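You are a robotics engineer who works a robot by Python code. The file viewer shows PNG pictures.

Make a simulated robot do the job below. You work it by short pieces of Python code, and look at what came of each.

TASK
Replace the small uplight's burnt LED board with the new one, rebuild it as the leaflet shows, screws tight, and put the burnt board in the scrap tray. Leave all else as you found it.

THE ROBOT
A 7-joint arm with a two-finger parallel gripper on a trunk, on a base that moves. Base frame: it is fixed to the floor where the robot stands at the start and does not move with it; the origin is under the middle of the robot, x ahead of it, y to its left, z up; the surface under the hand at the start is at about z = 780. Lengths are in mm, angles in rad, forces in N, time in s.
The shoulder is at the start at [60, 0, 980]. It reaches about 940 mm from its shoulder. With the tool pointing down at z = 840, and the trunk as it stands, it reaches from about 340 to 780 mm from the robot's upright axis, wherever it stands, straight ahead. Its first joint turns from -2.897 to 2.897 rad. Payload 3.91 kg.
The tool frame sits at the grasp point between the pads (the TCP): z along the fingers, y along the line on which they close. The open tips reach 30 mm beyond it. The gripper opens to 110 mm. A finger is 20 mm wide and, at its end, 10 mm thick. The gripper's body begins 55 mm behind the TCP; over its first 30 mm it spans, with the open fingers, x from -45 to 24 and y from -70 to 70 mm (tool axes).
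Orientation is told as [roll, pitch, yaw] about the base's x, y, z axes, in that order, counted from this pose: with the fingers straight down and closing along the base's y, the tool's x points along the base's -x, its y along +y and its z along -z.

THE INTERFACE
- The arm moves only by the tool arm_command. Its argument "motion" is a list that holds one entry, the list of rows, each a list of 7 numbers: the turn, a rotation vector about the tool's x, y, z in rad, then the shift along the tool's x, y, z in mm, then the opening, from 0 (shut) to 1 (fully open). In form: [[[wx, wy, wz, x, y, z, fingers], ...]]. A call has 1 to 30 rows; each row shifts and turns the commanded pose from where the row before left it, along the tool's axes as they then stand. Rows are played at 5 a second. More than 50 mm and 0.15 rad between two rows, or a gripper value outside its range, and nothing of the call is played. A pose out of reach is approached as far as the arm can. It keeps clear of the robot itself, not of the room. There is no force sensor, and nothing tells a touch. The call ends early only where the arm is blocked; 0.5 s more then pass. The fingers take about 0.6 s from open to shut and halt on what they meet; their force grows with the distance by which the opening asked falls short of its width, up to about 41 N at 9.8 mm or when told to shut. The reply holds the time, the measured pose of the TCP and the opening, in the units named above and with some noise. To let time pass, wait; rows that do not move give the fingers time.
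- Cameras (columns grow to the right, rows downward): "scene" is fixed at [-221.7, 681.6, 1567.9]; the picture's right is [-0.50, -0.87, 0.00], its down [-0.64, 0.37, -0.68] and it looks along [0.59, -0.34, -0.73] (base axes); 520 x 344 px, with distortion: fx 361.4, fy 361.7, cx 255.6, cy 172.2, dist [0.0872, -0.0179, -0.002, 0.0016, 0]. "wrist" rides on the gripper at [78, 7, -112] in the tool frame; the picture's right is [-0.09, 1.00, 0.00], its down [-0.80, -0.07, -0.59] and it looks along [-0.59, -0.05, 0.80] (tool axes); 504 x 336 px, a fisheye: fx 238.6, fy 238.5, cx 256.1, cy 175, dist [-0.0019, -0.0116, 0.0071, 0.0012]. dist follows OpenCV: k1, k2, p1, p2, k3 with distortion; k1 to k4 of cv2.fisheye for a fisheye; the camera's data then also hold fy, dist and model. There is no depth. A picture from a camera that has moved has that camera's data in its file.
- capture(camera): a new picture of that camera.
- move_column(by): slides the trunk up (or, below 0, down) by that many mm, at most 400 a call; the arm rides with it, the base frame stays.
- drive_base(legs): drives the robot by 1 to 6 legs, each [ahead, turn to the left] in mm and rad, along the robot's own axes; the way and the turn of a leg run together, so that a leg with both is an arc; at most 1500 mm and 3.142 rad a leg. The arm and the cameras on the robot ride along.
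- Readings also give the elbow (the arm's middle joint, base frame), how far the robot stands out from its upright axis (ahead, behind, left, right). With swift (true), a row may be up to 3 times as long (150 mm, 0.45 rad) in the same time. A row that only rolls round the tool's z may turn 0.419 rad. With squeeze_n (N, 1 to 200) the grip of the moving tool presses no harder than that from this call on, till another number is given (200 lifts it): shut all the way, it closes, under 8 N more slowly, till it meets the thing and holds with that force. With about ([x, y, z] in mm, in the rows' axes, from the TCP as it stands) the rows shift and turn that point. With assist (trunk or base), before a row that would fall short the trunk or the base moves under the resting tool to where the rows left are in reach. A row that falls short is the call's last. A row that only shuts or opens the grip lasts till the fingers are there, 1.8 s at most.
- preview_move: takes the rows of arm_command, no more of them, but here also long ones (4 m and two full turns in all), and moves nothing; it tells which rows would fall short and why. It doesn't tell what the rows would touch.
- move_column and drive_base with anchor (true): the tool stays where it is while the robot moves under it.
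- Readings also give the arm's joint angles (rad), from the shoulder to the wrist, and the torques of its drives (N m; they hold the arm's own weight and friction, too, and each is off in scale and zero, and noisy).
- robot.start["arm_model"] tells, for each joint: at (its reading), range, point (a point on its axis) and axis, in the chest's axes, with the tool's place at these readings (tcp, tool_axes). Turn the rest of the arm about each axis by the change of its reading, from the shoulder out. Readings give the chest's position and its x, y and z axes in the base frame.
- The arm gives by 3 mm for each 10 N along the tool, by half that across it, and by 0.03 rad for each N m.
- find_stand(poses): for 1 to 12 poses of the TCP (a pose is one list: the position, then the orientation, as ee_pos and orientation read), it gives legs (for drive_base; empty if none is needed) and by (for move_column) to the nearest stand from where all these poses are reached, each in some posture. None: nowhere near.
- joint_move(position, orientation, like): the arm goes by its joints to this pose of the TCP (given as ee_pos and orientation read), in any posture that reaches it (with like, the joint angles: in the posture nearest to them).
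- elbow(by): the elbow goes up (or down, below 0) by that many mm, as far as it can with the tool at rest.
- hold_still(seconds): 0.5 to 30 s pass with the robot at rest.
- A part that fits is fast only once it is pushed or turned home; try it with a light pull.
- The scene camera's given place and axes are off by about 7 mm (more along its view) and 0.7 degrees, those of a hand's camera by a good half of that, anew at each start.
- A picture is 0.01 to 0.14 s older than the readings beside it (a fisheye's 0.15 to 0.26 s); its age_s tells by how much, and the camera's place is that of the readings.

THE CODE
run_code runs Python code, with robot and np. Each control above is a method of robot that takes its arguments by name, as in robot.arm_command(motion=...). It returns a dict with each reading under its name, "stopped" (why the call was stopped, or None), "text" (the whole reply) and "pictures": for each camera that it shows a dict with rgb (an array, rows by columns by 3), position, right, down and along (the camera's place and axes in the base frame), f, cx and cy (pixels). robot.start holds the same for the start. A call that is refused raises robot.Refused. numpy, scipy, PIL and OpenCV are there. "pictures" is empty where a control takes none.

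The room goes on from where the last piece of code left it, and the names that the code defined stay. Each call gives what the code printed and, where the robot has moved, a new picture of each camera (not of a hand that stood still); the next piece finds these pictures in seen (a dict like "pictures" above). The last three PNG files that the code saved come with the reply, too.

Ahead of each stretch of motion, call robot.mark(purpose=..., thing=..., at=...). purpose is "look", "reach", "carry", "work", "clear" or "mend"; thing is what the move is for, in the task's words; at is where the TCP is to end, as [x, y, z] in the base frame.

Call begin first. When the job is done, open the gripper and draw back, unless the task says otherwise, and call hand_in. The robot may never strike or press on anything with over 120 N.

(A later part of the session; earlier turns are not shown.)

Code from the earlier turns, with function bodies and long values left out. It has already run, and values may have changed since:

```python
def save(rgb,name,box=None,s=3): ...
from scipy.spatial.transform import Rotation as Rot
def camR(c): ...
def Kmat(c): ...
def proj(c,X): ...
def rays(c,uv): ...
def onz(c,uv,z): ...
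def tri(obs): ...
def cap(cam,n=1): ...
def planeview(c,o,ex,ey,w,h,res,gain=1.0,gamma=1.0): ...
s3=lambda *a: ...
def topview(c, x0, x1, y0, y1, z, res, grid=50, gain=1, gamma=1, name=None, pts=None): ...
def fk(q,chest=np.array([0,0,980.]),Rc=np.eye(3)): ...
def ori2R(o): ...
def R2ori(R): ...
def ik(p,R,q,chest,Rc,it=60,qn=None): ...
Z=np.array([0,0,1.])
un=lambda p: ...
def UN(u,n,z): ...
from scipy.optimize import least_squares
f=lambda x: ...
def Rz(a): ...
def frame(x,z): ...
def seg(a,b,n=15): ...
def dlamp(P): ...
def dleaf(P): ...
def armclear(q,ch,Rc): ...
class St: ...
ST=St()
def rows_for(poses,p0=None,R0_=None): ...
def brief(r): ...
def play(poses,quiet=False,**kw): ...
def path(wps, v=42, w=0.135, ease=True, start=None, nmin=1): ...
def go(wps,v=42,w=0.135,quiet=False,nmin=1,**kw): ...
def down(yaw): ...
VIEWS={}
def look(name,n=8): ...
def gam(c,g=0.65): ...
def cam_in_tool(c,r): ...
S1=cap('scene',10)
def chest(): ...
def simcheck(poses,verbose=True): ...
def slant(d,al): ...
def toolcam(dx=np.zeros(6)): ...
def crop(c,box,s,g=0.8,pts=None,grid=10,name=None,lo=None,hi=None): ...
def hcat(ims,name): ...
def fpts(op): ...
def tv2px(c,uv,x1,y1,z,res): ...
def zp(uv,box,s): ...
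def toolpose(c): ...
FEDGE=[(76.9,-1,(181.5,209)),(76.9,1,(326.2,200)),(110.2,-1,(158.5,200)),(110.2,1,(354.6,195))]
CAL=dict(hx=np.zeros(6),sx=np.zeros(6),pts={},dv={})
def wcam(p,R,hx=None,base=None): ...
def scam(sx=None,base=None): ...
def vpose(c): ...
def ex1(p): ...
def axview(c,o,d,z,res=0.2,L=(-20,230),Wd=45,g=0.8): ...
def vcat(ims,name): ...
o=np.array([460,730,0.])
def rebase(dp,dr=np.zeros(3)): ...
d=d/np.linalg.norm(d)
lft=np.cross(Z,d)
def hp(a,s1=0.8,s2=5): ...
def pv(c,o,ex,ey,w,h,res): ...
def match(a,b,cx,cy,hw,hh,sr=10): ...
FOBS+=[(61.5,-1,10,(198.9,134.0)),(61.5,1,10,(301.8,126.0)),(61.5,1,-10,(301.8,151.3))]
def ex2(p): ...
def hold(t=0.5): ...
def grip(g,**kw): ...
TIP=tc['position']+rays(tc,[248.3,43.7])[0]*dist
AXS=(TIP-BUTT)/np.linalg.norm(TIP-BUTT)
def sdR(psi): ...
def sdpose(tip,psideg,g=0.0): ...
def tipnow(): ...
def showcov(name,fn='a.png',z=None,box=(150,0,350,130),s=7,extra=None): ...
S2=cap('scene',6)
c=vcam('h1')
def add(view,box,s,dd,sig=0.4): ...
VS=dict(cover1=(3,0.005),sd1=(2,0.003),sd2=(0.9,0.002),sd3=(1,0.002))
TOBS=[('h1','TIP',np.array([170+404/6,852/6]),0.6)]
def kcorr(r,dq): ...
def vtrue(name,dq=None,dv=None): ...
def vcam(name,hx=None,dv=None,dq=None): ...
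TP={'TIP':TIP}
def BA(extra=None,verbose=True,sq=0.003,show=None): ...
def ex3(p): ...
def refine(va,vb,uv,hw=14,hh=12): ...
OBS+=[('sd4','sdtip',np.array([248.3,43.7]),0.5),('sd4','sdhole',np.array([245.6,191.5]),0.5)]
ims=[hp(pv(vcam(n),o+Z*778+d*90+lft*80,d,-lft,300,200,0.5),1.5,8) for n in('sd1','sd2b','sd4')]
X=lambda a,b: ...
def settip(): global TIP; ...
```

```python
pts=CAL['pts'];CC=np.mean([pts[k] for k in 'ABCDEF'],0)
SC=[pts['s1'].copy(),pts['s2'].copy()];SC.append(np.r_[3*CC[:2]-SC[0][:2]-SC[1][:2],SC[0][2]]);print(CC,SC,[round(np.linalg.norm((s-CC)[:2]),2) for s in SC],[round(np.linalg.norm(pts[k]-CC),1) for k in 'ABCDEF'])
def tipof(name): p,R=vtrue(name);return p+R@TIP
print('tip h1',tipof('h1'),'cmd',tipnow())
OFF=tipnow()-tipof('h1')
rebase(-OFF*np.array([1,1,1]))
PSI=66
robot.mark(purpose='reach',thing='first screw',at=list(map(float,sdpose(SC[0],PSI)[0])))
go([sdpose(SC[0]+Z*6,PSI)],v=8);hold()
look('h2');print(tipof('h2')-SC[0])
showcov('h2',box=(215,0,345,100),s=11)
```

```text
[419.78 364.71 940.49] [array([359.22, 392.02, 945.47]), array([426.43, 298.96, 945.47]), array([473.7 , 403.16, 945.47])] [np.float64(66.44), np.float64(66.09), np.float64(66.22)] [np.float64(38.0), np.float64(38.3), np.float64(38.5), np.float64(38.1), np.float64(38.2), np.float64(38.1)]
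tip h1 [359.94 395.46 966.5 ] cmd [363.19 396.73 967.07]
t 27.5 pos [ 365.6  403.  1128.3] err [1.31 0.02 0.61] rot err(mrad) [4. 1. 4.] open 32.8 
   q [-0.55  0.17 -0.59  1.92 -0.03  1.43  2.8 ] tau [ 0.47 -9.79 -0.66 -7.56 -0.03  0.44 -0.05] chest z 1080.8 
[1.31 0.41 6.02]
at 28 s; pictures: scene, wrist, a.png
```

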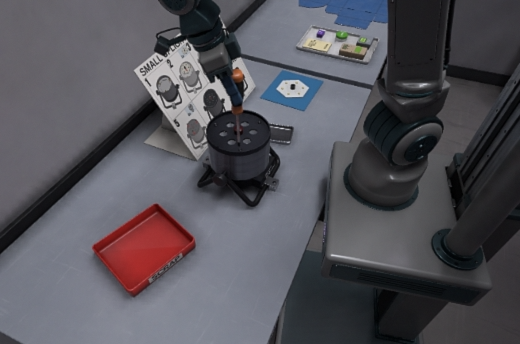

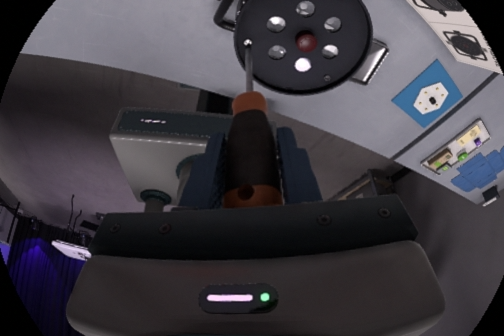

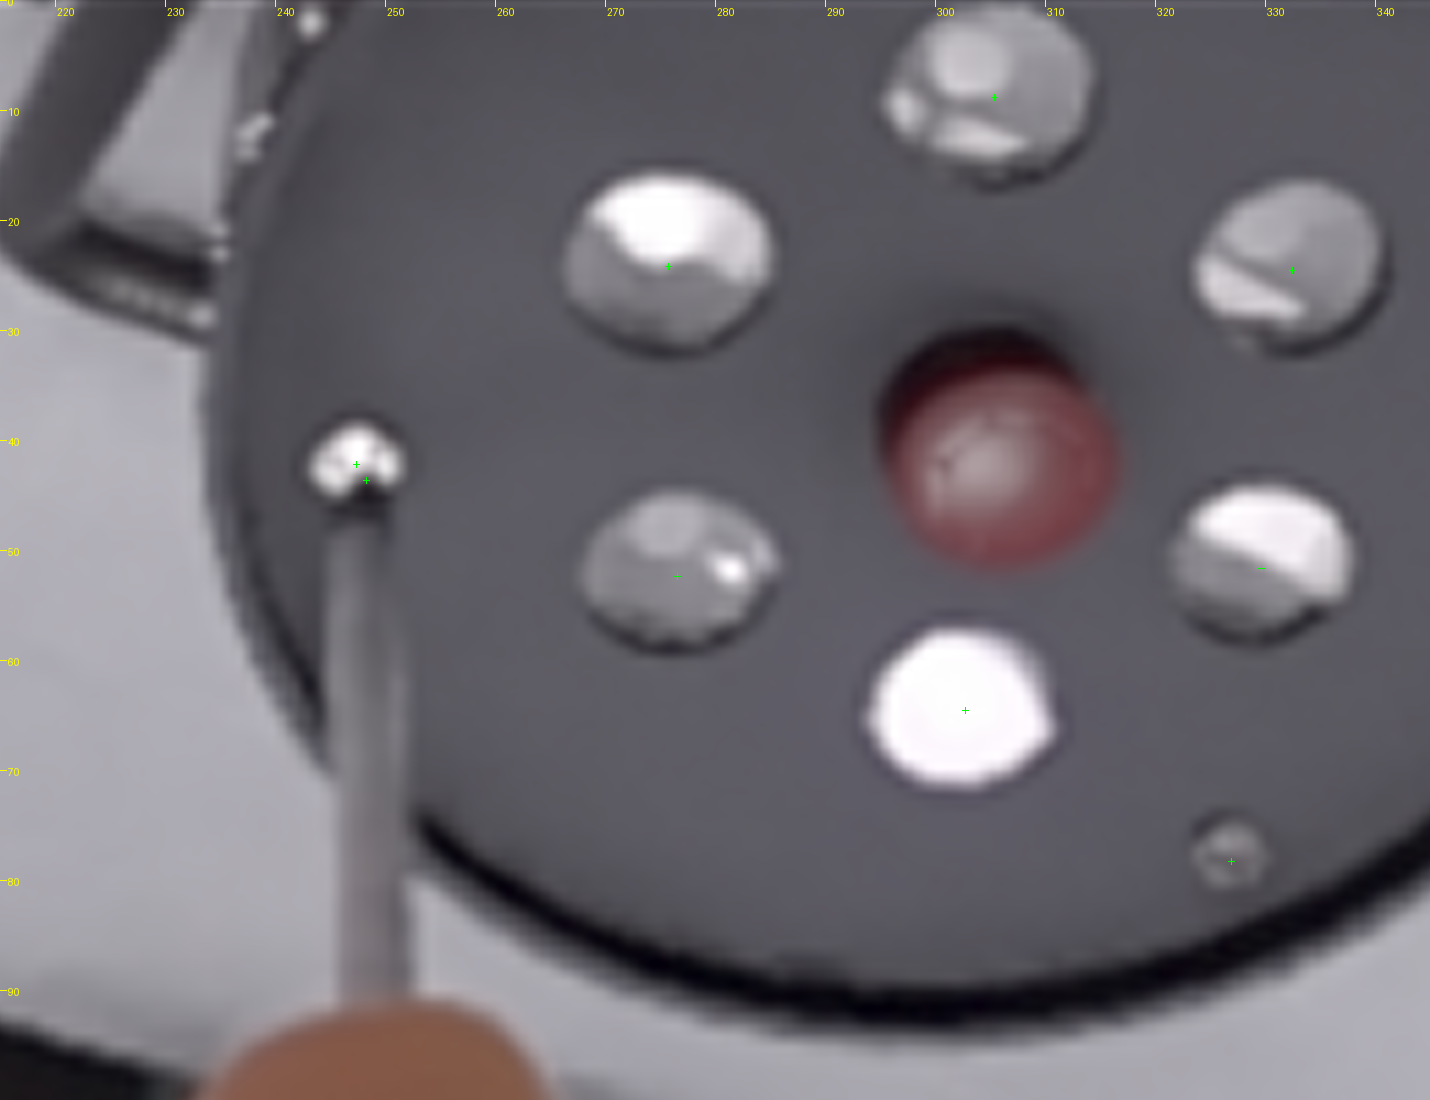

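```python
tc=toolcam(CAL['hx']);TIP=tc['position']+rays(tc,[248.3,44.2])[0]*280.4;TP['TIP']=TIP
def rpose(r=None):
    r=r or ST.r;p=np.array(r['ee_pos']);R=ori2R(r['orientation'])
    return p,R
def tipread(r=None): p,R=rpose(r);return p+R@TIP
rebase(tipof('h2')-tipnow())
print('reading offset',tipread()-tipof('h2'))
for dz in(0,-3,-6):
    go([sdpose(SC[0]+Z*dz,PSI)],v=4,quiet=True);r=ST.r
    print(dz,tipread()-SC[0],np.array(r['joint torques']),r['opening'])
hold();look('h3');print(tipof('h3')-SC[0],tipread()-SC[0])
showcov('h3',box=(215,0,345,100),s=11)
```

```text
reading offset [0.17 0.48 0.45]
0 [-0.89  1.92  2.21] [  0.41 -10.19  -0.8   -7.15  -0.13   0.43   0.  ] 32.8
-3 [ 0.41  1.72 -1.49] [  0.4  -10.13  -1.12  -7.09  -0.11   0.52   0.01] 32.8
-6 [ 1.12  1.7  -2.41] [ 0.51 -7.07 -0.78 -5.04  0.05 -0.36  0.02] 32.8
[ 0.99  1.33 -1.63] [ 1.77  1.83 -1.24]
at 30 s; pictures: scene, wrist, a.png
```

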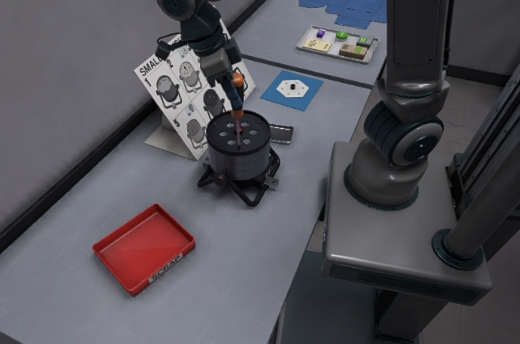

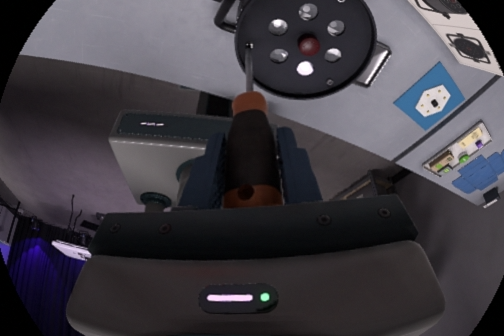

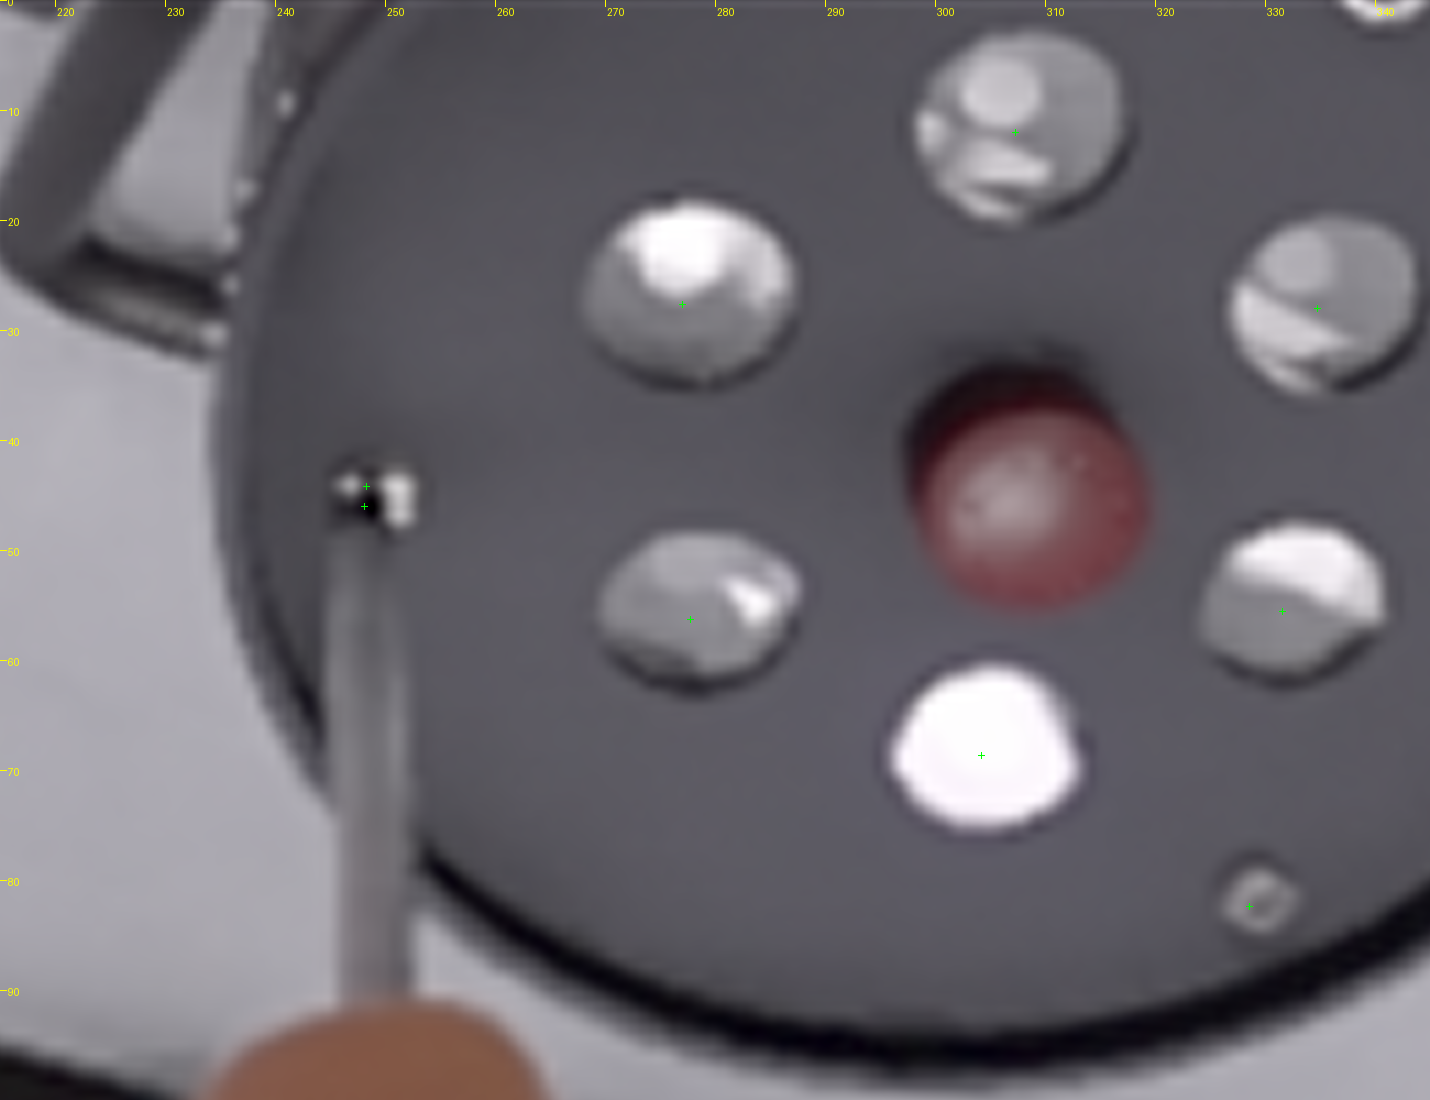

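```python
from scipy.ndimage import map_coordinates
def gray(c): 
    if 'g' not in c: c['g']=(np.asarray(c['rgb'],float).mean(2)/255)**0.6*255
    return c['g']
def samp(c,X):
    p=proj(c,X.reshape(-1,3));g=gray(c);v=map_coordinates(g,[p[:,1],p[:,0]],order=3,mode='nearest')
    ok=(p[:,0]>1)&(p[:,0]<502)&(p[:,1]>1)&(p[:,1]<334);v[~ok]=np.nan;return v.reshape(X.shape[:-1])
def circfit(P2,c0,r0,fixr=None):
    f=lambda x:np.hypot(*(P2-x[:2]).T)-(fixr or x[2])
    s=least_squares(f,np.r_[c0[:2],r0],loss='cauchy',f_scale=0.25);return s.x,np.median(np.abs(s.fun))
def holefit(c,c0,r0=10.6,it=2):
    # edge of the bright lens seen through the hole; on the far side that edge is the plate's underside (THK lower)
    c0=np.array(c0,float);th=np.linspace(0,2*np.pi,48,endpoint=False);E=np.c_[np.cos(th),np.sin(th),0*th];rr=np.arange(r0-4,r0+3.5,0.1)
    for _ in range(it):
        I=samp(c,c0+E[:,None]*rr[None,:,None]);G=-np.gradient(I,axis=1);ok=~np.isnan(G).any(1)
        if ok.sum()<30: return None
        rad=rr[np.nanargmax(np.nan_to_num(G),1)];P3=c0+E*rad[:,None]
        v=P3-c['position'];v/=-v[:,2:3];far=(v[:,:2]*E[:,:2]).sum(1)>0
        P3=P3+v*THK*far[:,None]
        x,e=circfit(P3[ok,:2],c0,r0);c0[:2]=x[:2]
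    return x,e
for THK in(0,1.5,2.5):
  print('THK',THK)
  for n in('start2','cover1','h1','h2','h3'):
    c=vcam(n);R_=[holefit(c,pts[k]) for k in 'ABCDEF']
    print(n,[None if r is None else np.round(np.r_[r[0][:2]-pts[k][:2],r[0][2],r[1]],1).tolist() for k,r in zip('ABCDEF',R_)])
```

```text
THK 0
start2 [[-0.6, -1.6, 8.3, 0.4], [-1.4, 0.0, 9.4, 0.3], [-0.3, 0.3, 9.8, 0.2], [-0.5, -0.0, 9.9, 0.5], [-1.2, -0.0, 9.5, 0.1], [-2.3, -1.0, 10.5, 1.4]]
cover1 [[-0.8, 0.1, 9.7, 0.2], [-1.0, 0.6, 9.7, 0.2], [-0.2, 0.8, 9.9, 0.2], [-0.2, 0.6, 10.1, 0.1], [-0.5, 0.0, 10.1, 0.1], [-0.7, 0.2, 9.9, 0.2]]
h1 [[0.4, 0.7, 9.5, 0.2], [-0.2, 0.2, 10.4, 0.3], [-0.3, 0.3, 10.7, 0.2], [0.1, 1.0, 9.8, 0.2], [0.3, 0.7, 10.1, 0.2], [-0.0, 1.3, 10.3, 0.2]]
h2 [[0.6, 1.2, 9.4, 0.2], [0.3, 1.2, 9.8, 0.4], [-0.1, 0.3, 10.6, 0.2], [0.1, 1.2, 9.6, 0.2], [0.3, 0.7, 10.0, 0.2], [0.0, 1.2, 10.1, 0.3]]
h3 [[1.2, 0.9, 9.7, 0.4], [1.3, 1.1, 9.6, 0.3], [1.2, 0.5, 10.8, 0.2], [1.4, 1.3, 9.6, 0.4], [1.2, 0.9, 9.9, 0.2], [0.4, 0.3, 10.1, 0.3]]
THK 1.5
start2 [[-0.6, 0.0, 9.8, 0.2], [-0.9, 0.3, 9.9, 0.3], [0.1, 0.5, 10.2, 0.2], [-0.1, 0.3, 10.3, 0.2], [-0.7, 0.1, 10.0, 0.2], [-1.4, 0.2, 11.0, 1.9]]
cover1 [[-0.3, -0.0, 10.0, 0.2], [-0.5, 0.2, 10.0, 0.2], [0.0, 0.5, 10.2, 0.1], [-0.1, 0.4, 10.3, 0.1], [-0.3, 0.0, 10.3, 0.1], [-0.3, 0.3, 10.2, 0.1]]
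h1 [[0.4, 0.3, 9.9, 0.2], [-0.1, -0.3, 10.7, 0.3], [-0.3, -0.3, 11.1, 0.1], [0.0, 0.6, 10.1, 0.2], [0.2, 0.4, 10.3, 0.2], [0.0, 0.9, 10.4, 0.1]]
h2 [[0.4, 0.7, 9.9, 0.2], [0.1, 0.9, 9.9, 0.3], [0.0, -0.2, 11.1, 0.2], [0.1, 0.8, 10.0, 0.2], [0.2, 0.4, 10.2, 0.2], [0.1, 0.8, 10.3, 0.4]]
h3 [[1.4, 0.4, 10.0, 0.2], [1.4, 0.7, 10.0, 0.2], [1.4, -0.1, 11.3, 0.3], [1.3, 0.9, 10.0, 0.3], [1.1, 0.6, 10.2, 0.1], [0.8, 0.6, 10.3, 0.3]]
THK 2.5
start2 [[-0.3, 0.2, 10.0, 0.3], [-0.6, 0.4, 10.2, 0.2], [0.4, 0.6, 10.4, 0.1], [0.2, 0.5, 10.4, 0.2], [-0.2, 0.1, 10.4, 0.2], [-1.2, 0.3, 11.2, 1.4]]
cover1 [[-0.0, -0.0, 10.3, 0.2], [-0.3, 0.0, 10.3, 0.1], [0.2, 0.3, 10.3, 0.1], [-0.0, 0.2, 10.4, 0.1], [-0.1, 0.0, 10.4, 0.1], [-0.1, 0.2, 10.4, 0.1]]
h1 [[0.4, -0.0, 10.2, 0.1], [-0.1, 0.3, 10.3, 0.2], [-0.3, -0.7, 11.3, 0.1], [-0.1, 0.3, 10.3, 0.2], [0.1, 0.2, 10.5, 0.2], [0.1, 0.6, 10.6, 0.2]]
h2 [[0.4, 0.4, 10.1, 0.1], [0.1, 0.6, 10.2, 0.3], [0.1, -0.6, 11.3, 0.3], [0.1, 0.5, 10.2, 0.2], [0.1, 0.1, 10.4, 0.1], [0.2, 0.5, 10.4, 0.3]]
h3 [[1.4, 0.1, 10.3, 0.2], [1.3, 0.3, 10.3, 0.2], [1.5, -0.4, 11.6, 0.2], [1.2, 0.6, 10.2, 0.3], [1.0, 0.4, 10.4, 0.1], [0.8, 0.3, 10.5, 0.3]]
at 30 s; pictures: none, as the robot has not moved
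```

```python
THK=2.5
def covoff(name,keys='ABCDEF',ref=None):
    c=vcam(name);ref=ref or HOLES;L=[]
    for k in keys:
        r=holefit(c,ref[k],10.3)
        if r is not None and r[1]<0.36 and abs(r[0][2]-10.35)<0.45: L.append(np.r_[r[0][:2]-ref[k][:2]])
    L=np.array(L);return (np.median(L,0)+L.mean(0))/2 if len(L) else np.zeros(2),len(L)
HOLES={k:pts[k]+np.array([0.1,0.25,0]) for k in 'ABCDEF'}
def tipoff(name,s):
    o_,n=covoff(name);return tipof(name)-s-np.r_[o_,0],n
def turn(tip,a,b,step=8,dz=0,quiet=True,**kw):
    n=max(1,int(np.ceil(abs(b-a)/step)));t=np.linspace(0,1,n+1)[1:]
    return play([sdpose(np.asarray(tip)+Z*dz*x,a+(b-a)*x) for x in t],quiet=quiet,**kw)
def stat(s):
    r=ST.r;print('psi',PSI,'tip',tipread()-s,'tau',np.array(r['joint torques']),'q',np.array(r['joint angles']),'yawerr',round(1000*Rot.from_matrix(ori2R(r['orientation'])@ST.R.T).as_rotvec()[2]),r['opening'])
robot.mark(purpose='work',thing='first screw',at=list(map(float,sdpose(SC[0],166)[0])))
for k in range(4):
    turn(SC[0]-Z*6,PSI,PSI+24);PSI+=24;stat(SC[0])
hold();look('h4');print(tipoff('h4',SC[0]))
showcov('h4',box=(170,0,330,120),s=9)
```

```text
psi 90 tip [ 1.36  1.23 -0.78] tau [ 0.59 -7.08 -0.43 -4.95  0.3   0.08 -0.04] q [-0.58  0.13 -0.52  1.99 -0.17  1.34  2.56] yawerr 1 32.8
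psi 114 tip [ 1.9   1.36 -2.21] tau [ 0.45 -6.89  0.24 -5.17  0.4   0.17 -0.03] q [-0.62  0.06 -0.46  2.06 -0.31  1.26  2.29] yawerr 4 32.8
psi 138 tip [ 1.17  0.71 -2.15] tau [-0.61 -4.83  0.71 -4.9   0.43 -0.04 -0.03] q [-0.64 -0.04 -0.41  2.16 -0.43  1.14  2.03] yawerr 0 32.8
psi 162 tip [ 2.32  0.51 -0.87] tau [-0.03 -2.35  0.75 -4.71  0.31  0.07  0.07] q [-0.74 -0.15 -0.47  2.26 -0.53  1.02  1.72] yawerr 6 32.8
(array([-0.18,  0.36, -1.67]), 4)
at 35 s; pictures: scene, wrist, a.png
```

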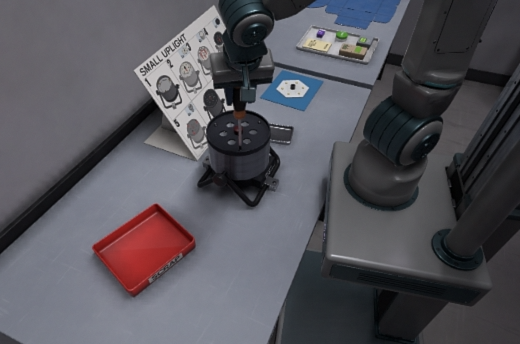

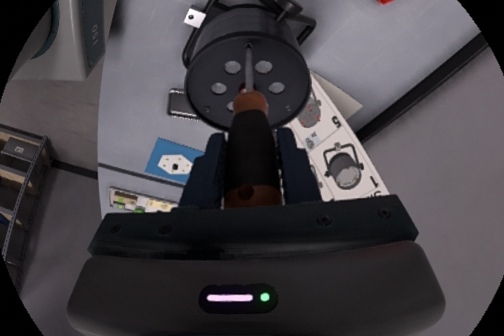

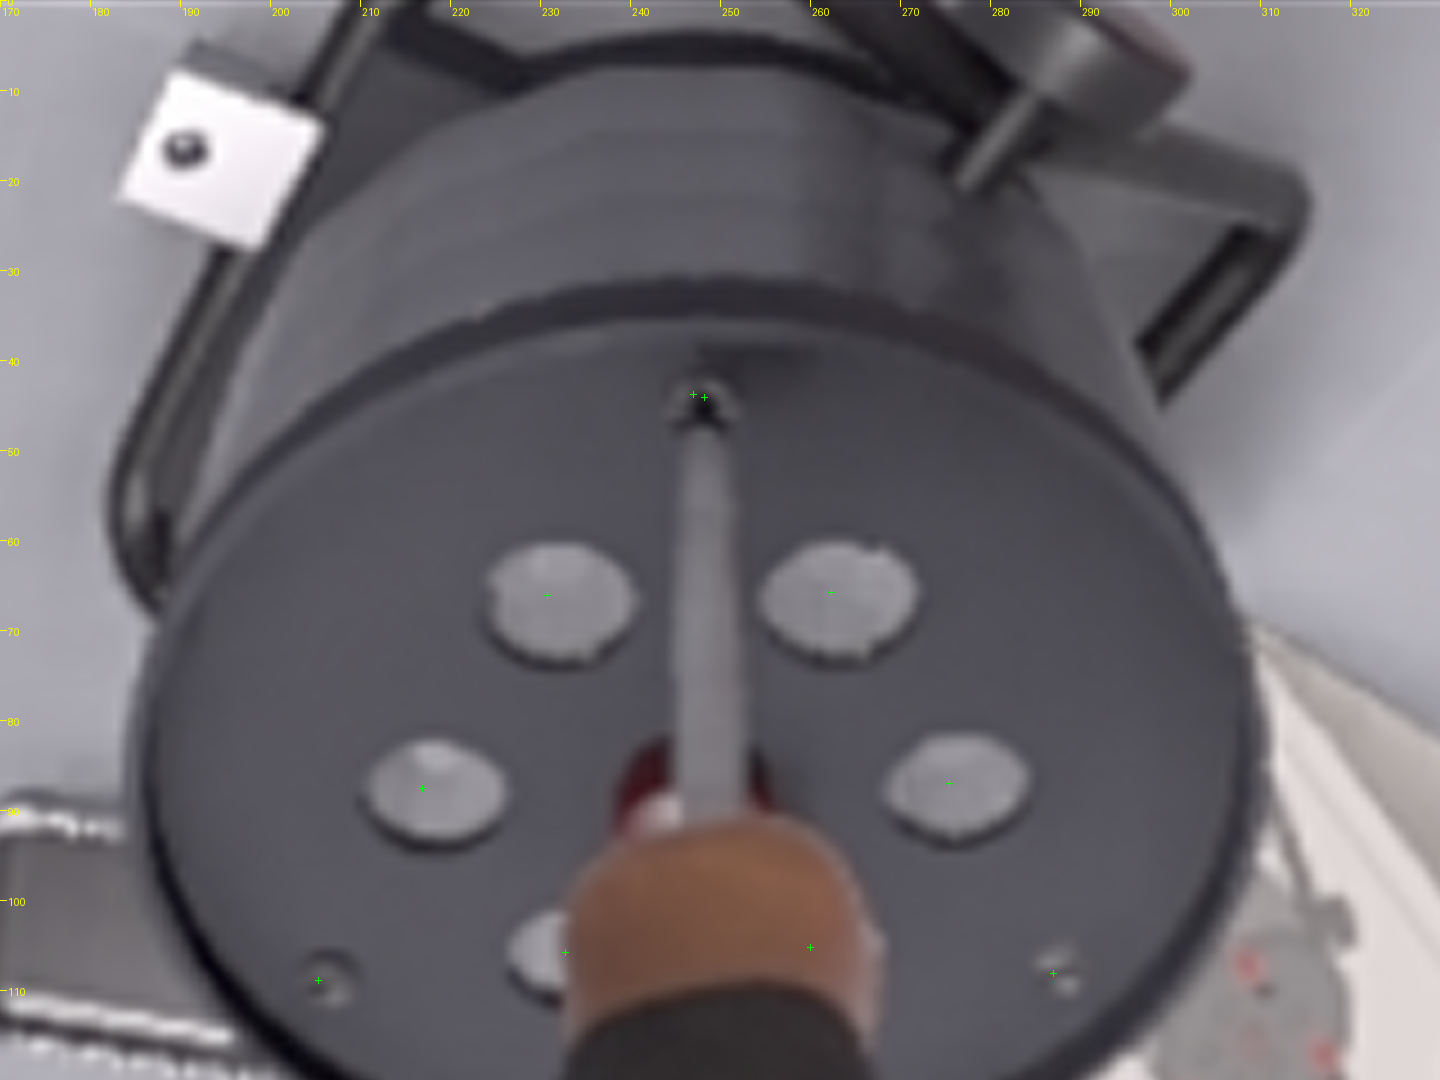

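```python
ps=[sdpose(SC[0]-Z*6,a) for a in np.linspace(162,386,28)[1:]]
print(robot.preview_move(motion=[rows_for(ps)])['text'])
robot.mark(purpose='work',thing='first screw',at=list(map(float,ps[-1][0])))
turn(SC[0]-Z*6,PSI,274,8.1);PSI=274;stat(SC[0])
look('h5');print(tipoff('h5',SC[0]))
turn(SC[0]-Z*6,PSI,386,8.1);PSI=386;stat(SC[0])
hold();look('h6');print(tipoff('h6',SC[0]))
hcat([showcov(n,None,box=(218,14,278,104),s=12) for n in('h5','h6')],'a.png')
```

```text
every row is in reach
psi 274 tip [ 1.1  -0.16 -1.56] tau [ 0.43  8.76  3.66 -3.69  0.04  0.19  0.02] q [-1.32 -0.79 -1.06  2.32 -0.62  0.96 -0.21] yawerr -3 32.8
(array([-1.  , -3.09, -1.55]), 5)
psi 386 tip [ 3.9  -0.85 -0.64] tau [-0.28 14.58  6.31 -2.68  0.49 -0.24 -0.05] q [-1.97 -1.09 -1.28  1.94 -0.66  1.75 -1.83] yawerr 0 32.7
(array([ 2.17, -1.89, -1.22]), 3)
at 42 s; pictures: scene, wrist, a.png
```

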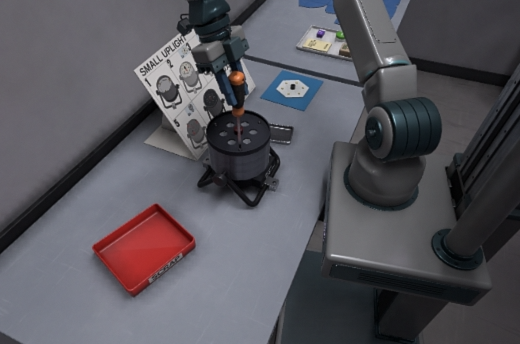

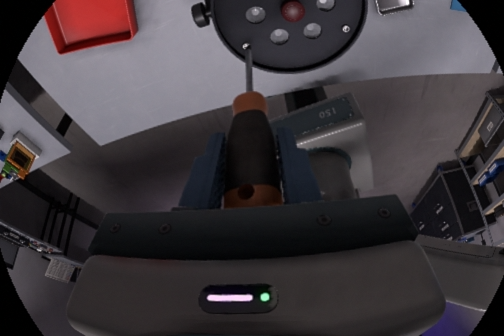

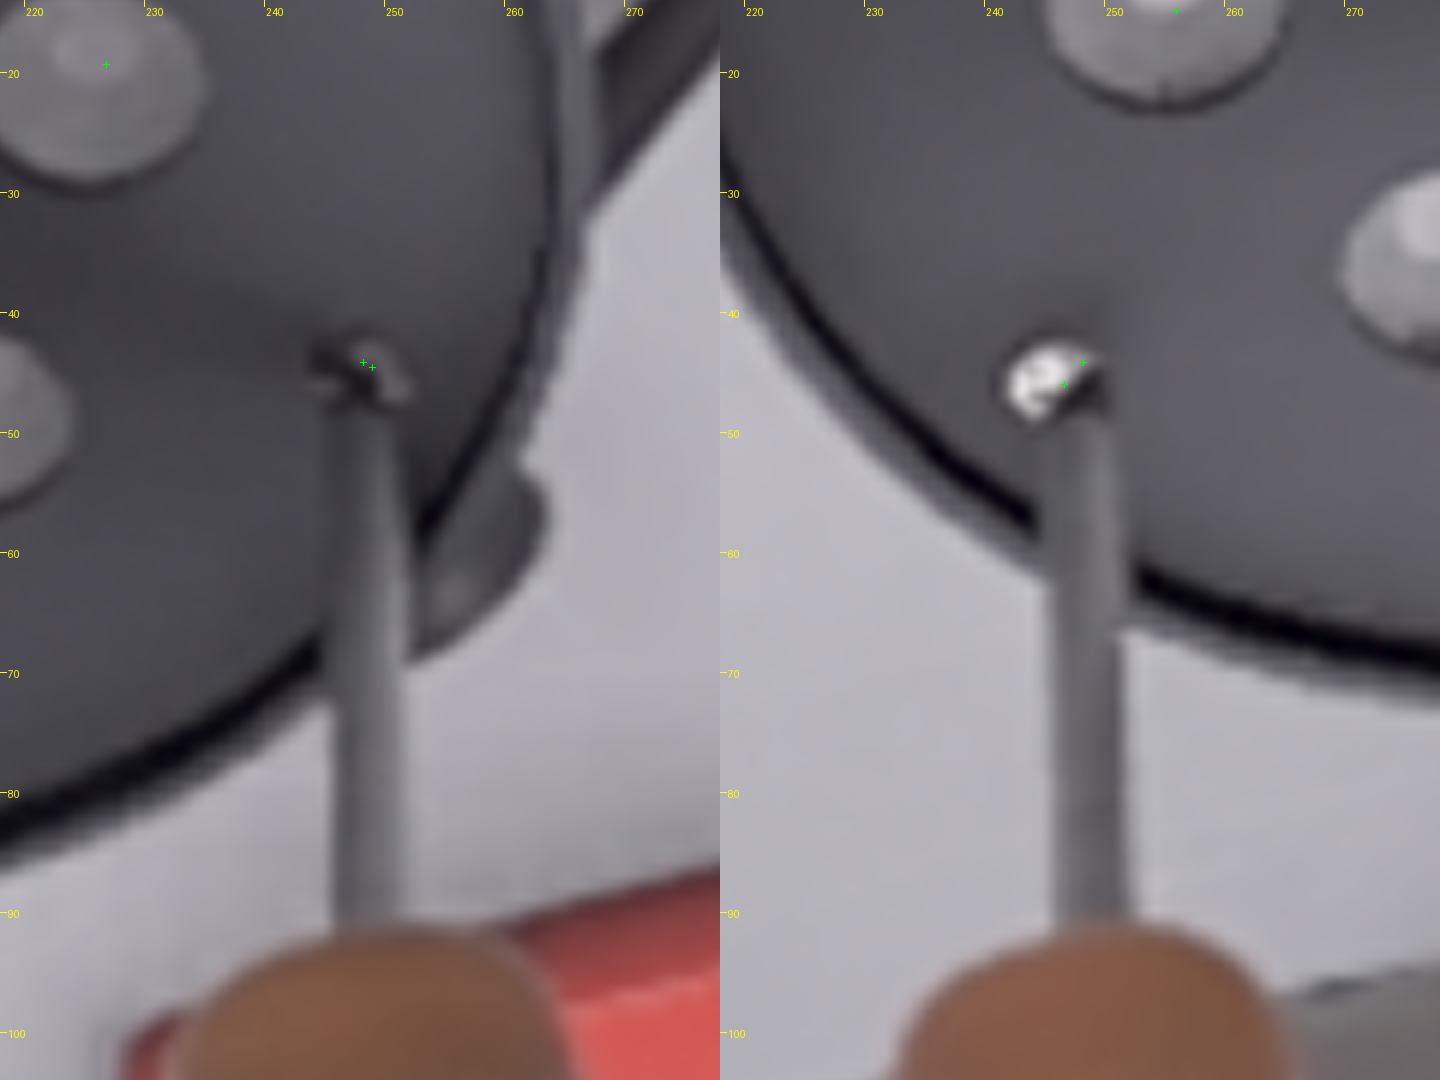

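```python
import time; print(ST.r['elbow'])
robot.mark(purpose='work',thing='first screw',at=list(map(float,sdpose(SC[0]+Z*14,PSI)[0])))
go([sdpose(SC[0]+Z*14,PSI)],v=10,quiet=True);hold();stat(SC[0]);look('h7',24);print(tipoff('h7',SC[0]))
def screwview(name,s,hw=9,res=0.04,g=0.7,shift=True):
    o_=np.r_[covoff(name)[0],0] if shift else 0;s=s+o_
    return topview(vcam(name),s[0]-hw,s[0]+hw,s[1]-hw,s[1]+hw,s[2],res,0,gamma=g,pts=[s])
hcat([screwview(n,SC[0]) for n in('cover1','h1','h7')],'a.png')
hcat([screwview(n,SC[1],g=0.5) for n in('cover1','h1','h7')],'b.png')
```

```text
[457.0, 82.5, 1267.0]
psi 386 tip [ 0.26  0.69 16.  ] tau [ 0.16 15.3   7.66 -4.3   0.51  0.16 -0.01] q [-1.97 -1.07 -1.25  1.91 -0.63  1.78 -1.83] yawerr -1 32.7
(array([-0.15, -0.6 , 15.96]), 3)
at 43 s; pictures: scene, wrist, a.png, b.png
```

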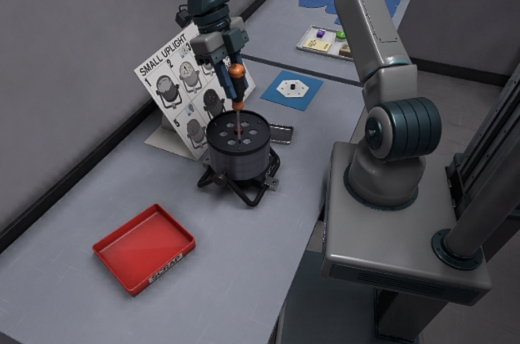

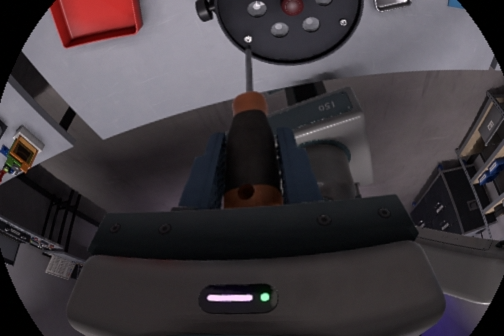

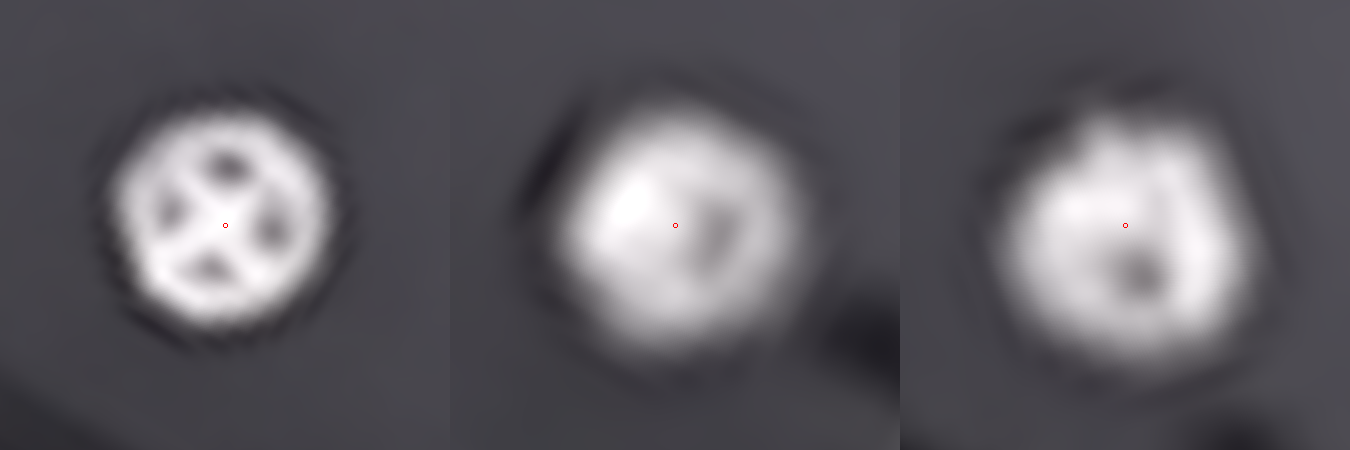

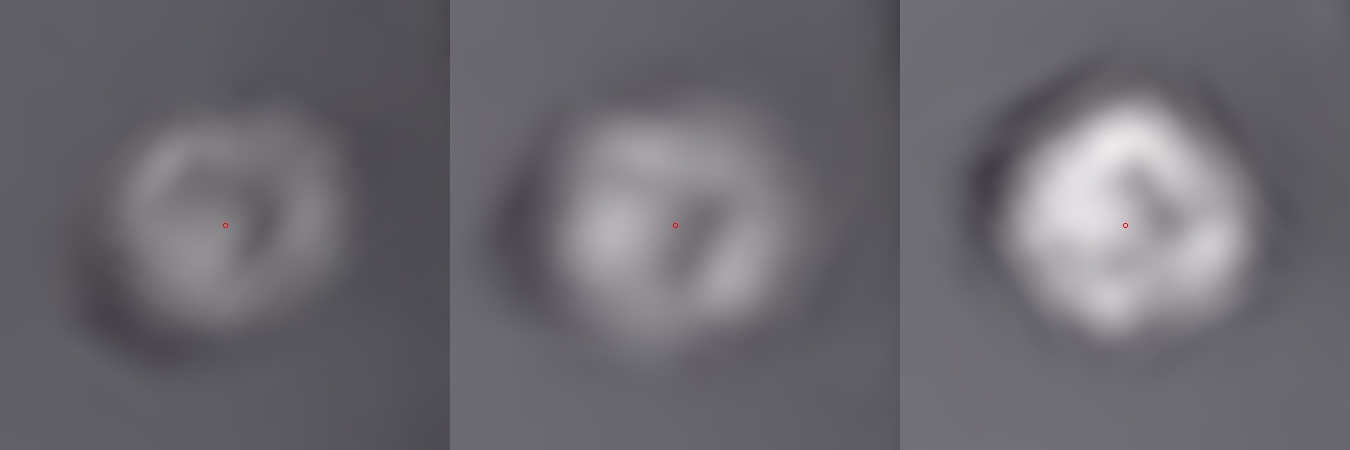

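```python
S3=cap('scene',30)
def shaftfit(Sc,name,tip=None):
    tip=TIP if tip is None else tip
    p,R=vtrue(name);p=p-np.r_[covoff(name)[0],0];sc=scam(base=Sc);out=[]
    a=Sc['rgb'].mean(2);b=S1['rgb'].mean(2)
    for s in(14,18,22,26,30,34,40,46,52,58,64,70):
        uv=proj(sc,p+R@(tip-AXS*s))[0];xs=np.arange(-4,4.01,0.1)
        pa=map_coordinates(a,[np.full_like(xs,uv[1]),uv[0]+xs],order=3);pb=map_coordinates(b,[np.full_like(xs,uv[1]),uv[0]+xs],order=3)
        w=np.abs(pa-pb);w=np.clip(w-0.3*w.max(),0,None);out.append((w*xs).sum()/w.sum())
    return np.array(out)
print(shaftfit(S2,'h1'));print(shaftfit(S3,'h7'))
ims=[]
for Sc,n in((S2,'h1'),(S3,'h7')):
    p,R=vtrue(n);p=p-np.r_[covoff(n)[0],0];P_=[p+R@(TIP-AXS*s) for s in(0,20,40,60,80,100,130,160,194)]
    ims.append(crop(Sc,(215,60,262,156),14,g=0.6,pts=proj(scam(),P_+SC+[HOLES[k] for k in 'ABCDEF'])))
hcat(ims,'a.png')
```

```text
[ 0.92 -0.4  -0.47 -0.43 -0.46 -0.53  0.78 -0.84 -0.66 -0.66 -0.88 -1.09]
[ 1.7  -0.02 -0.34 -0.34 -0.5  -0.42 -0.35  1.23 -0.62 -0.51 -0.3  -0.73]
at 43 s; pictures: a.png
```

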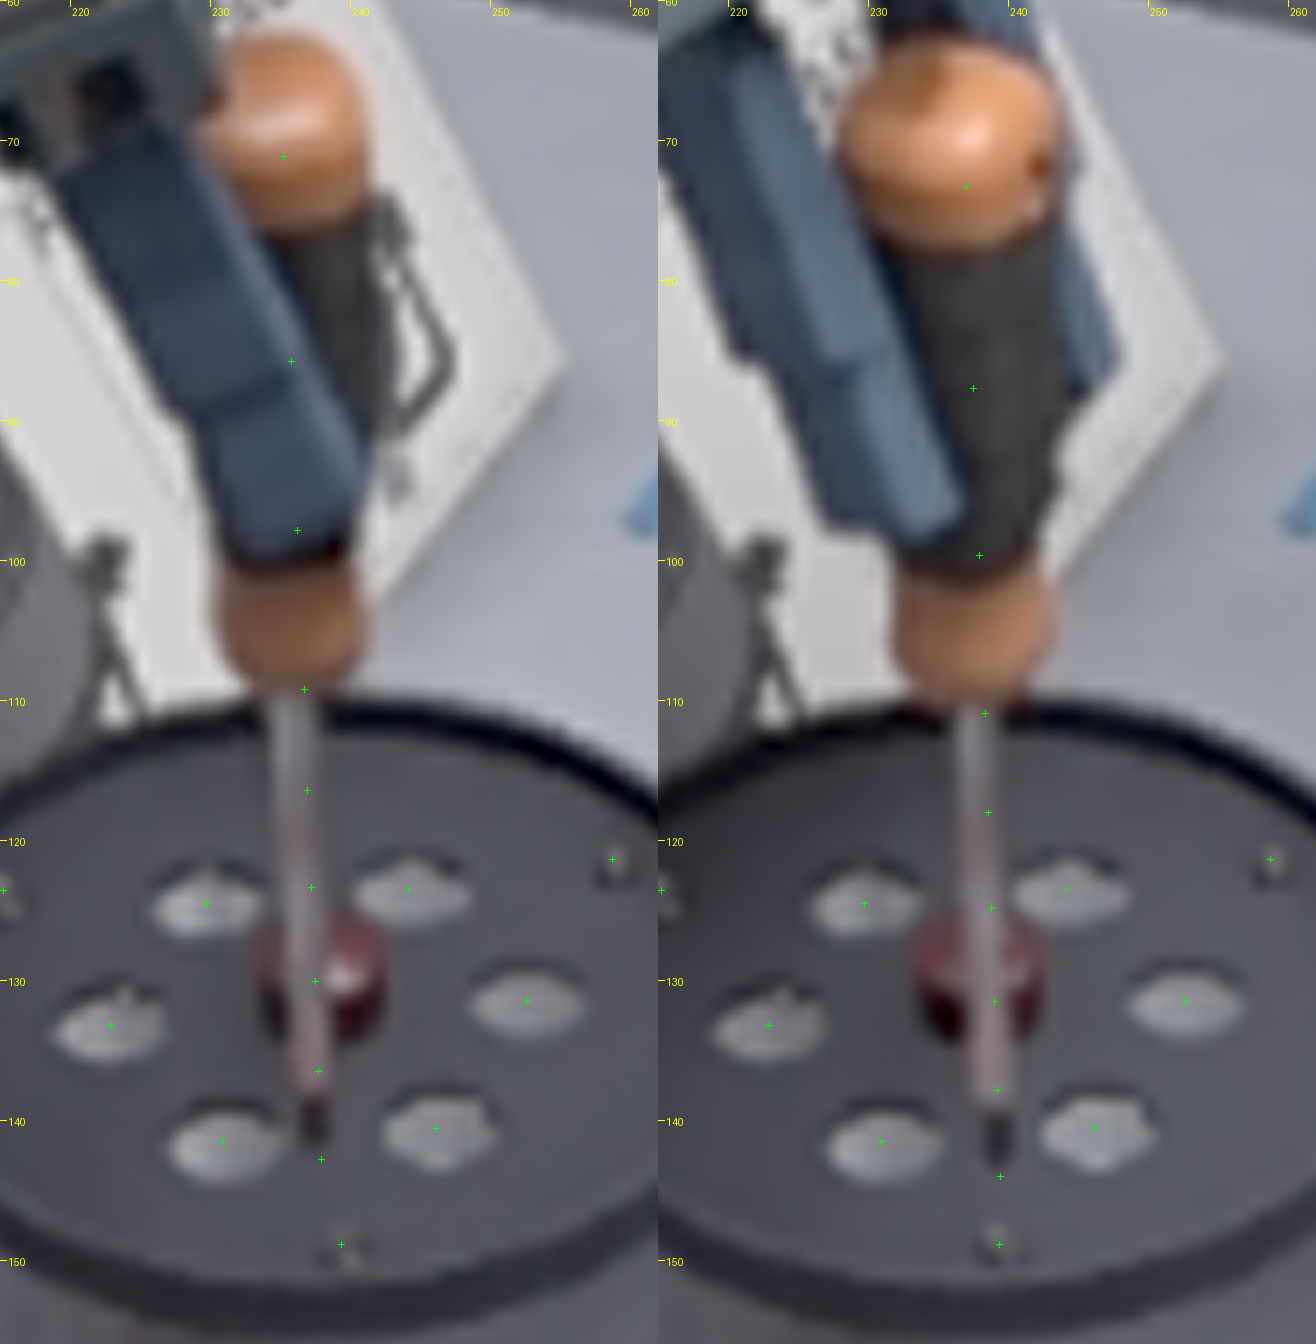

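```python
TIP=tc['position']+rays(tc,[248.3,44.2])[0]*278.4;TP['TIP']=TIP;print(TIP)
for n in('h2','h3','h4','h6','h7'): print(n,tipoff(n,SC[0]))
SC[0]=SC[0]+np.array([0.15,0.05,0])
e,_=tipoff('h7',SC[0]);rebase(SC[0]+e-tipnow())
go([sdpose(SC[0]+Z*3,PSI)],v=7,quiet=True);hold();stat(SC[0]);look('h8',16);print(tipoff('h8',SC[0]))
showcov('h8',box=(228,24,278,64),s=22)
```

```text
[ 53.09  -0.1  166.32]
h2 (array([1.41, 0.55, 8.06]), 4)
h3 (array([0.32, 2.01, 0.17]), 5)
h4 (array([-1.02,  0.69,  0.12]), 4)
h6 (array([ 2.97, -1.55,  0.58]), 3)
h7 (array([ 0.66, -0.28, 17.76]), 3)
psi 386 tip [0.92 1.37 3.9 ] tau [ 0.12 15.62  7.66 -4.26  0.54  0.18  0.02] q [-1.97 -1.09 -1.27  1.93 -0.65  1.76 -1.83] yawerr -1 32.7
(array([0.89, 0.07, 3.82]), 3)
at 45 s; pictures: scene, wrist, a.png
```

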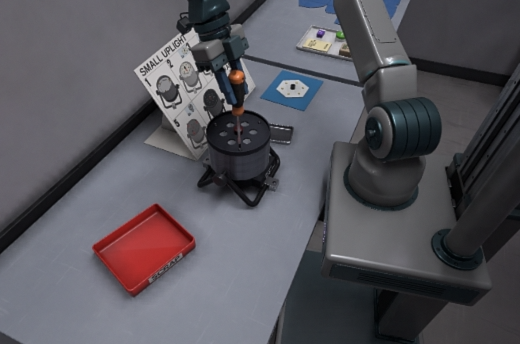

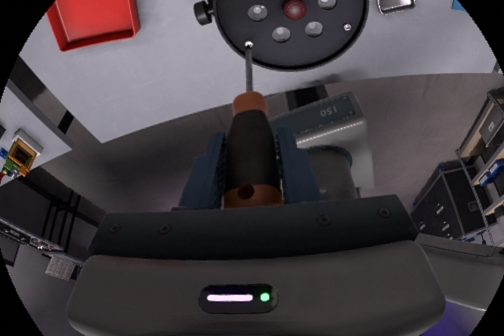

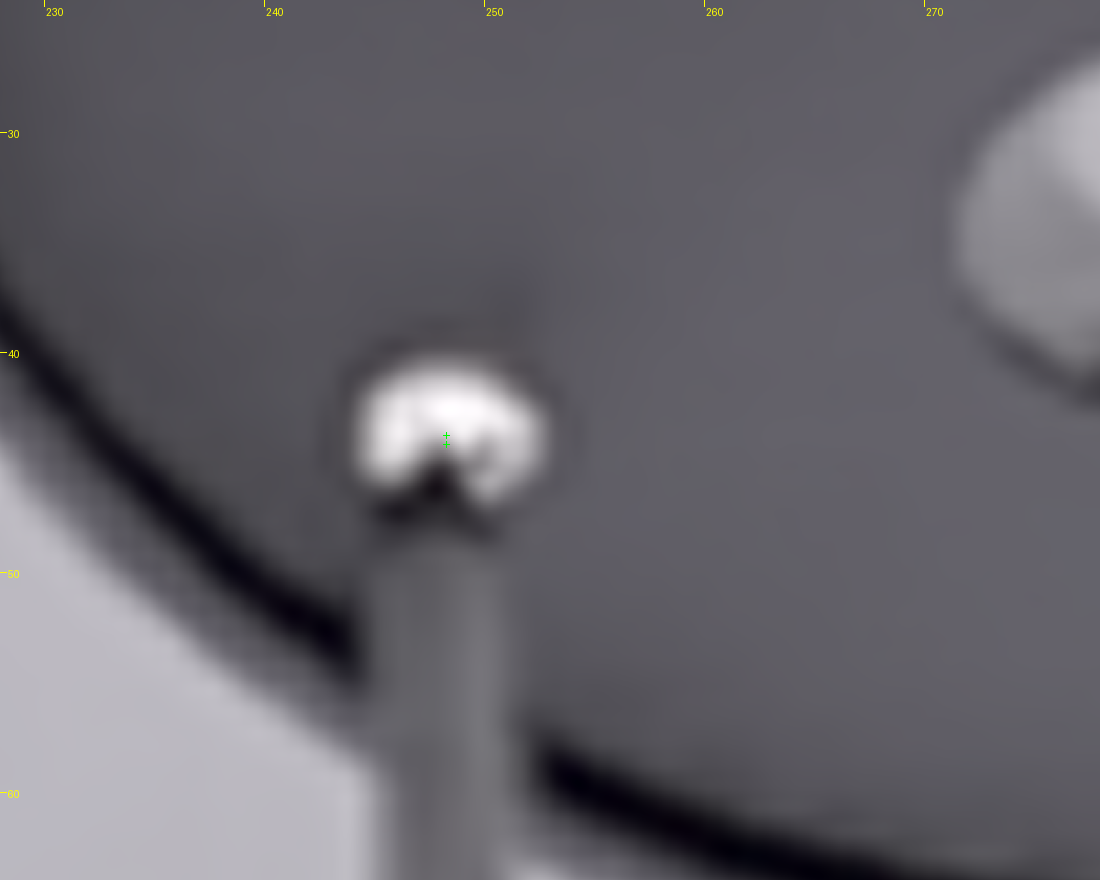

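```python
def edges_row(c,row,x0,x1):
    g=np.asarray(c['rgb'],float).mean(2);xs=np.arange(x0,x1,0.05);v=map_coordinates(g,[np.full_like(xs,row),xs],order=3);gr=np.gradient(v)
    return xs[gr.argmin()],xs[gr.argmax()]
for n in('sd5','h1','h6','h7','h8'):
    c=VIEWS[n];print(n,[round(float(np.mean(edges_row(c,r_,242,256))),2) for r_ in(50,56,68,72,76,80,84,87)])
def org(c): a=np.asarray(c['rgb'],float);return (a[...,0]-a[...,2])/(a.sum(2)+30)*300
def gripshift(n,ref='sd5'):
    a,b=org(VIEWS[ref]),org(VIEWS[n]);return np.round(match(a,b,249,103,22,16,5),2),np.round(match(a,b,250,193,22,11,5),2)
for n in('h1','h3','h4','h6','h8'): print(n,gripshift(n))
c=vcam('h8');print([(k,None if r is None else np.round(np.r_[r[0][:2]-HOLES[k][:2],r[0][2],r[1]],2)) for k in 'BCDE' for r in [holefit(c,HOLES[k],10.3)]])
```

```text
sd5 [247.78, 247.8, 248.6, 248.6, 248.68, 248.68, 248.98, 249.15]
h1 [246.1, 243.43, 252.73, 244.33, 248.65, 248.85, 249.18, 249.2]
h6 [249.45, 247.63, 248.5, 248.58, 248.6, 248.65, 248.7, 248.8]
h7 [244.1, 244.03, 248.48, 248.58, 248.6, 248.65, 248.73, 248.9]
h8 [247.68, 247.83, 248.5, 248.58, 248.6, 248.65, 248.68, 248.78]
h1 (array([0.02, 0.46, 0.98]), array([ 0.03, -0.09,  0.79]))
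h3 (array([-0.05,  0.58,  0.98]), array([ 0.05, -0.06,  0.78]))
h4 (array([0.54, 0.11, 0.95]), array([ 0.59, -0.87,  0.76]))
h6 (array([0.52, 0.74, 0.98]), array([ 0.26, -0.37,  0.83]))
h8 (array([0.56, 0.7 , 0.98]), array([ 0.2 , -0.37,  0.82]))
[('B', None), ('C', array([ 0.7 ,  0.5 , 10.17,  0.17])), ('D', array([ 0.33,  0.45, 10.18,  0.1 ])), ('E', array([ 0.21,  0.22, 10.31,  0.16]))]
at 45 s; pictures: none, as the robot has not moved
```

```python
TIP=tc['position']+rays(tc,[247.8,44.6])[0]*278.4;TP['TIP']=TIP;print(TIP)
SC[0]=SC[0]+np.array([0.1,-0.15,0])
e,_=tipoff('h8',SC[0]);print(e);rebase(SC[0]+e-tipnow())
go([sdpose(SC[0]-Z*0.5,PSI)],v=3,quiet=True);stat(SC[0])
go([sdpose(SC[0]-Z*4.5,PSI)],v=3,quiet=True);hold();stat(SC[0]);look('h9',16);print(tipoff('h9',SC[0]))
for k in range(3):
    turn(SC[0]-Z*4.5,PSI,PSI+15,7.5);PSI+=15;stat(SC[0])
hold();look('h10',16);print(tipoff('h10',SC[0]))
hcat([showcov(n,None,box=(232,28,266,62),s=22) for n in('h9','h10')],'a.png')
```

```text
[ 52.68  -0.7  166.26]
[0.2  0.6  4.02]
psi 386 tip [-0.06 -0.21 -0.4 ] tau [ 0.74 15.21  8.09 -4.22  0.48  0.17  0.  ] q [-1.96 -1.09 -1.28  1.94 -0.66  1.75 -1.83] yawerr -1 32.7
psi 386 tip [-0.56  1.33 -1.16] tau [ 0.21 13.96  4.99 -2.58 -0.24 -0.02  0.  ] q [-1.96 -1.09 -1.28  1.94 -0.66  1.75 -1.83] yawerr -1 32.7
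(array([-0.08, -0.16, -0.82]), 3)
psi 401 tip [-0.32  0.82 -2.29] tau [ 0.5  14.11  6.15 -2.79 -0.02 -0.12 -0.03] q [-2.01 -1.05 -1.32  1.93 -0.67  1.79 -2.08] yawerr 2 32.7
psi 416 tip [ 0.15  0.47 -1.39] tau [-0.09 13.53  4.88 -3.18 -0.03 -0.09 -0.06] q [-2.05 -0.96 -1.37  1.93 -0.68  1.79 -2.35] yawerr 1 32.7
psi 431 tip [ 0.96 -0.76 -1.52] tau [ 0.18 13.28  6.15 -3.26 -0.11  0.1   0.01] q [-2.1  -0.99 -1.34  1.95 -0.75  1.86 -2.53] yawerr 1 32.7
(array([-0.36, -0.12, -1.58]), 5)
at 50 s; pictures: scene, wrist, a.png
```

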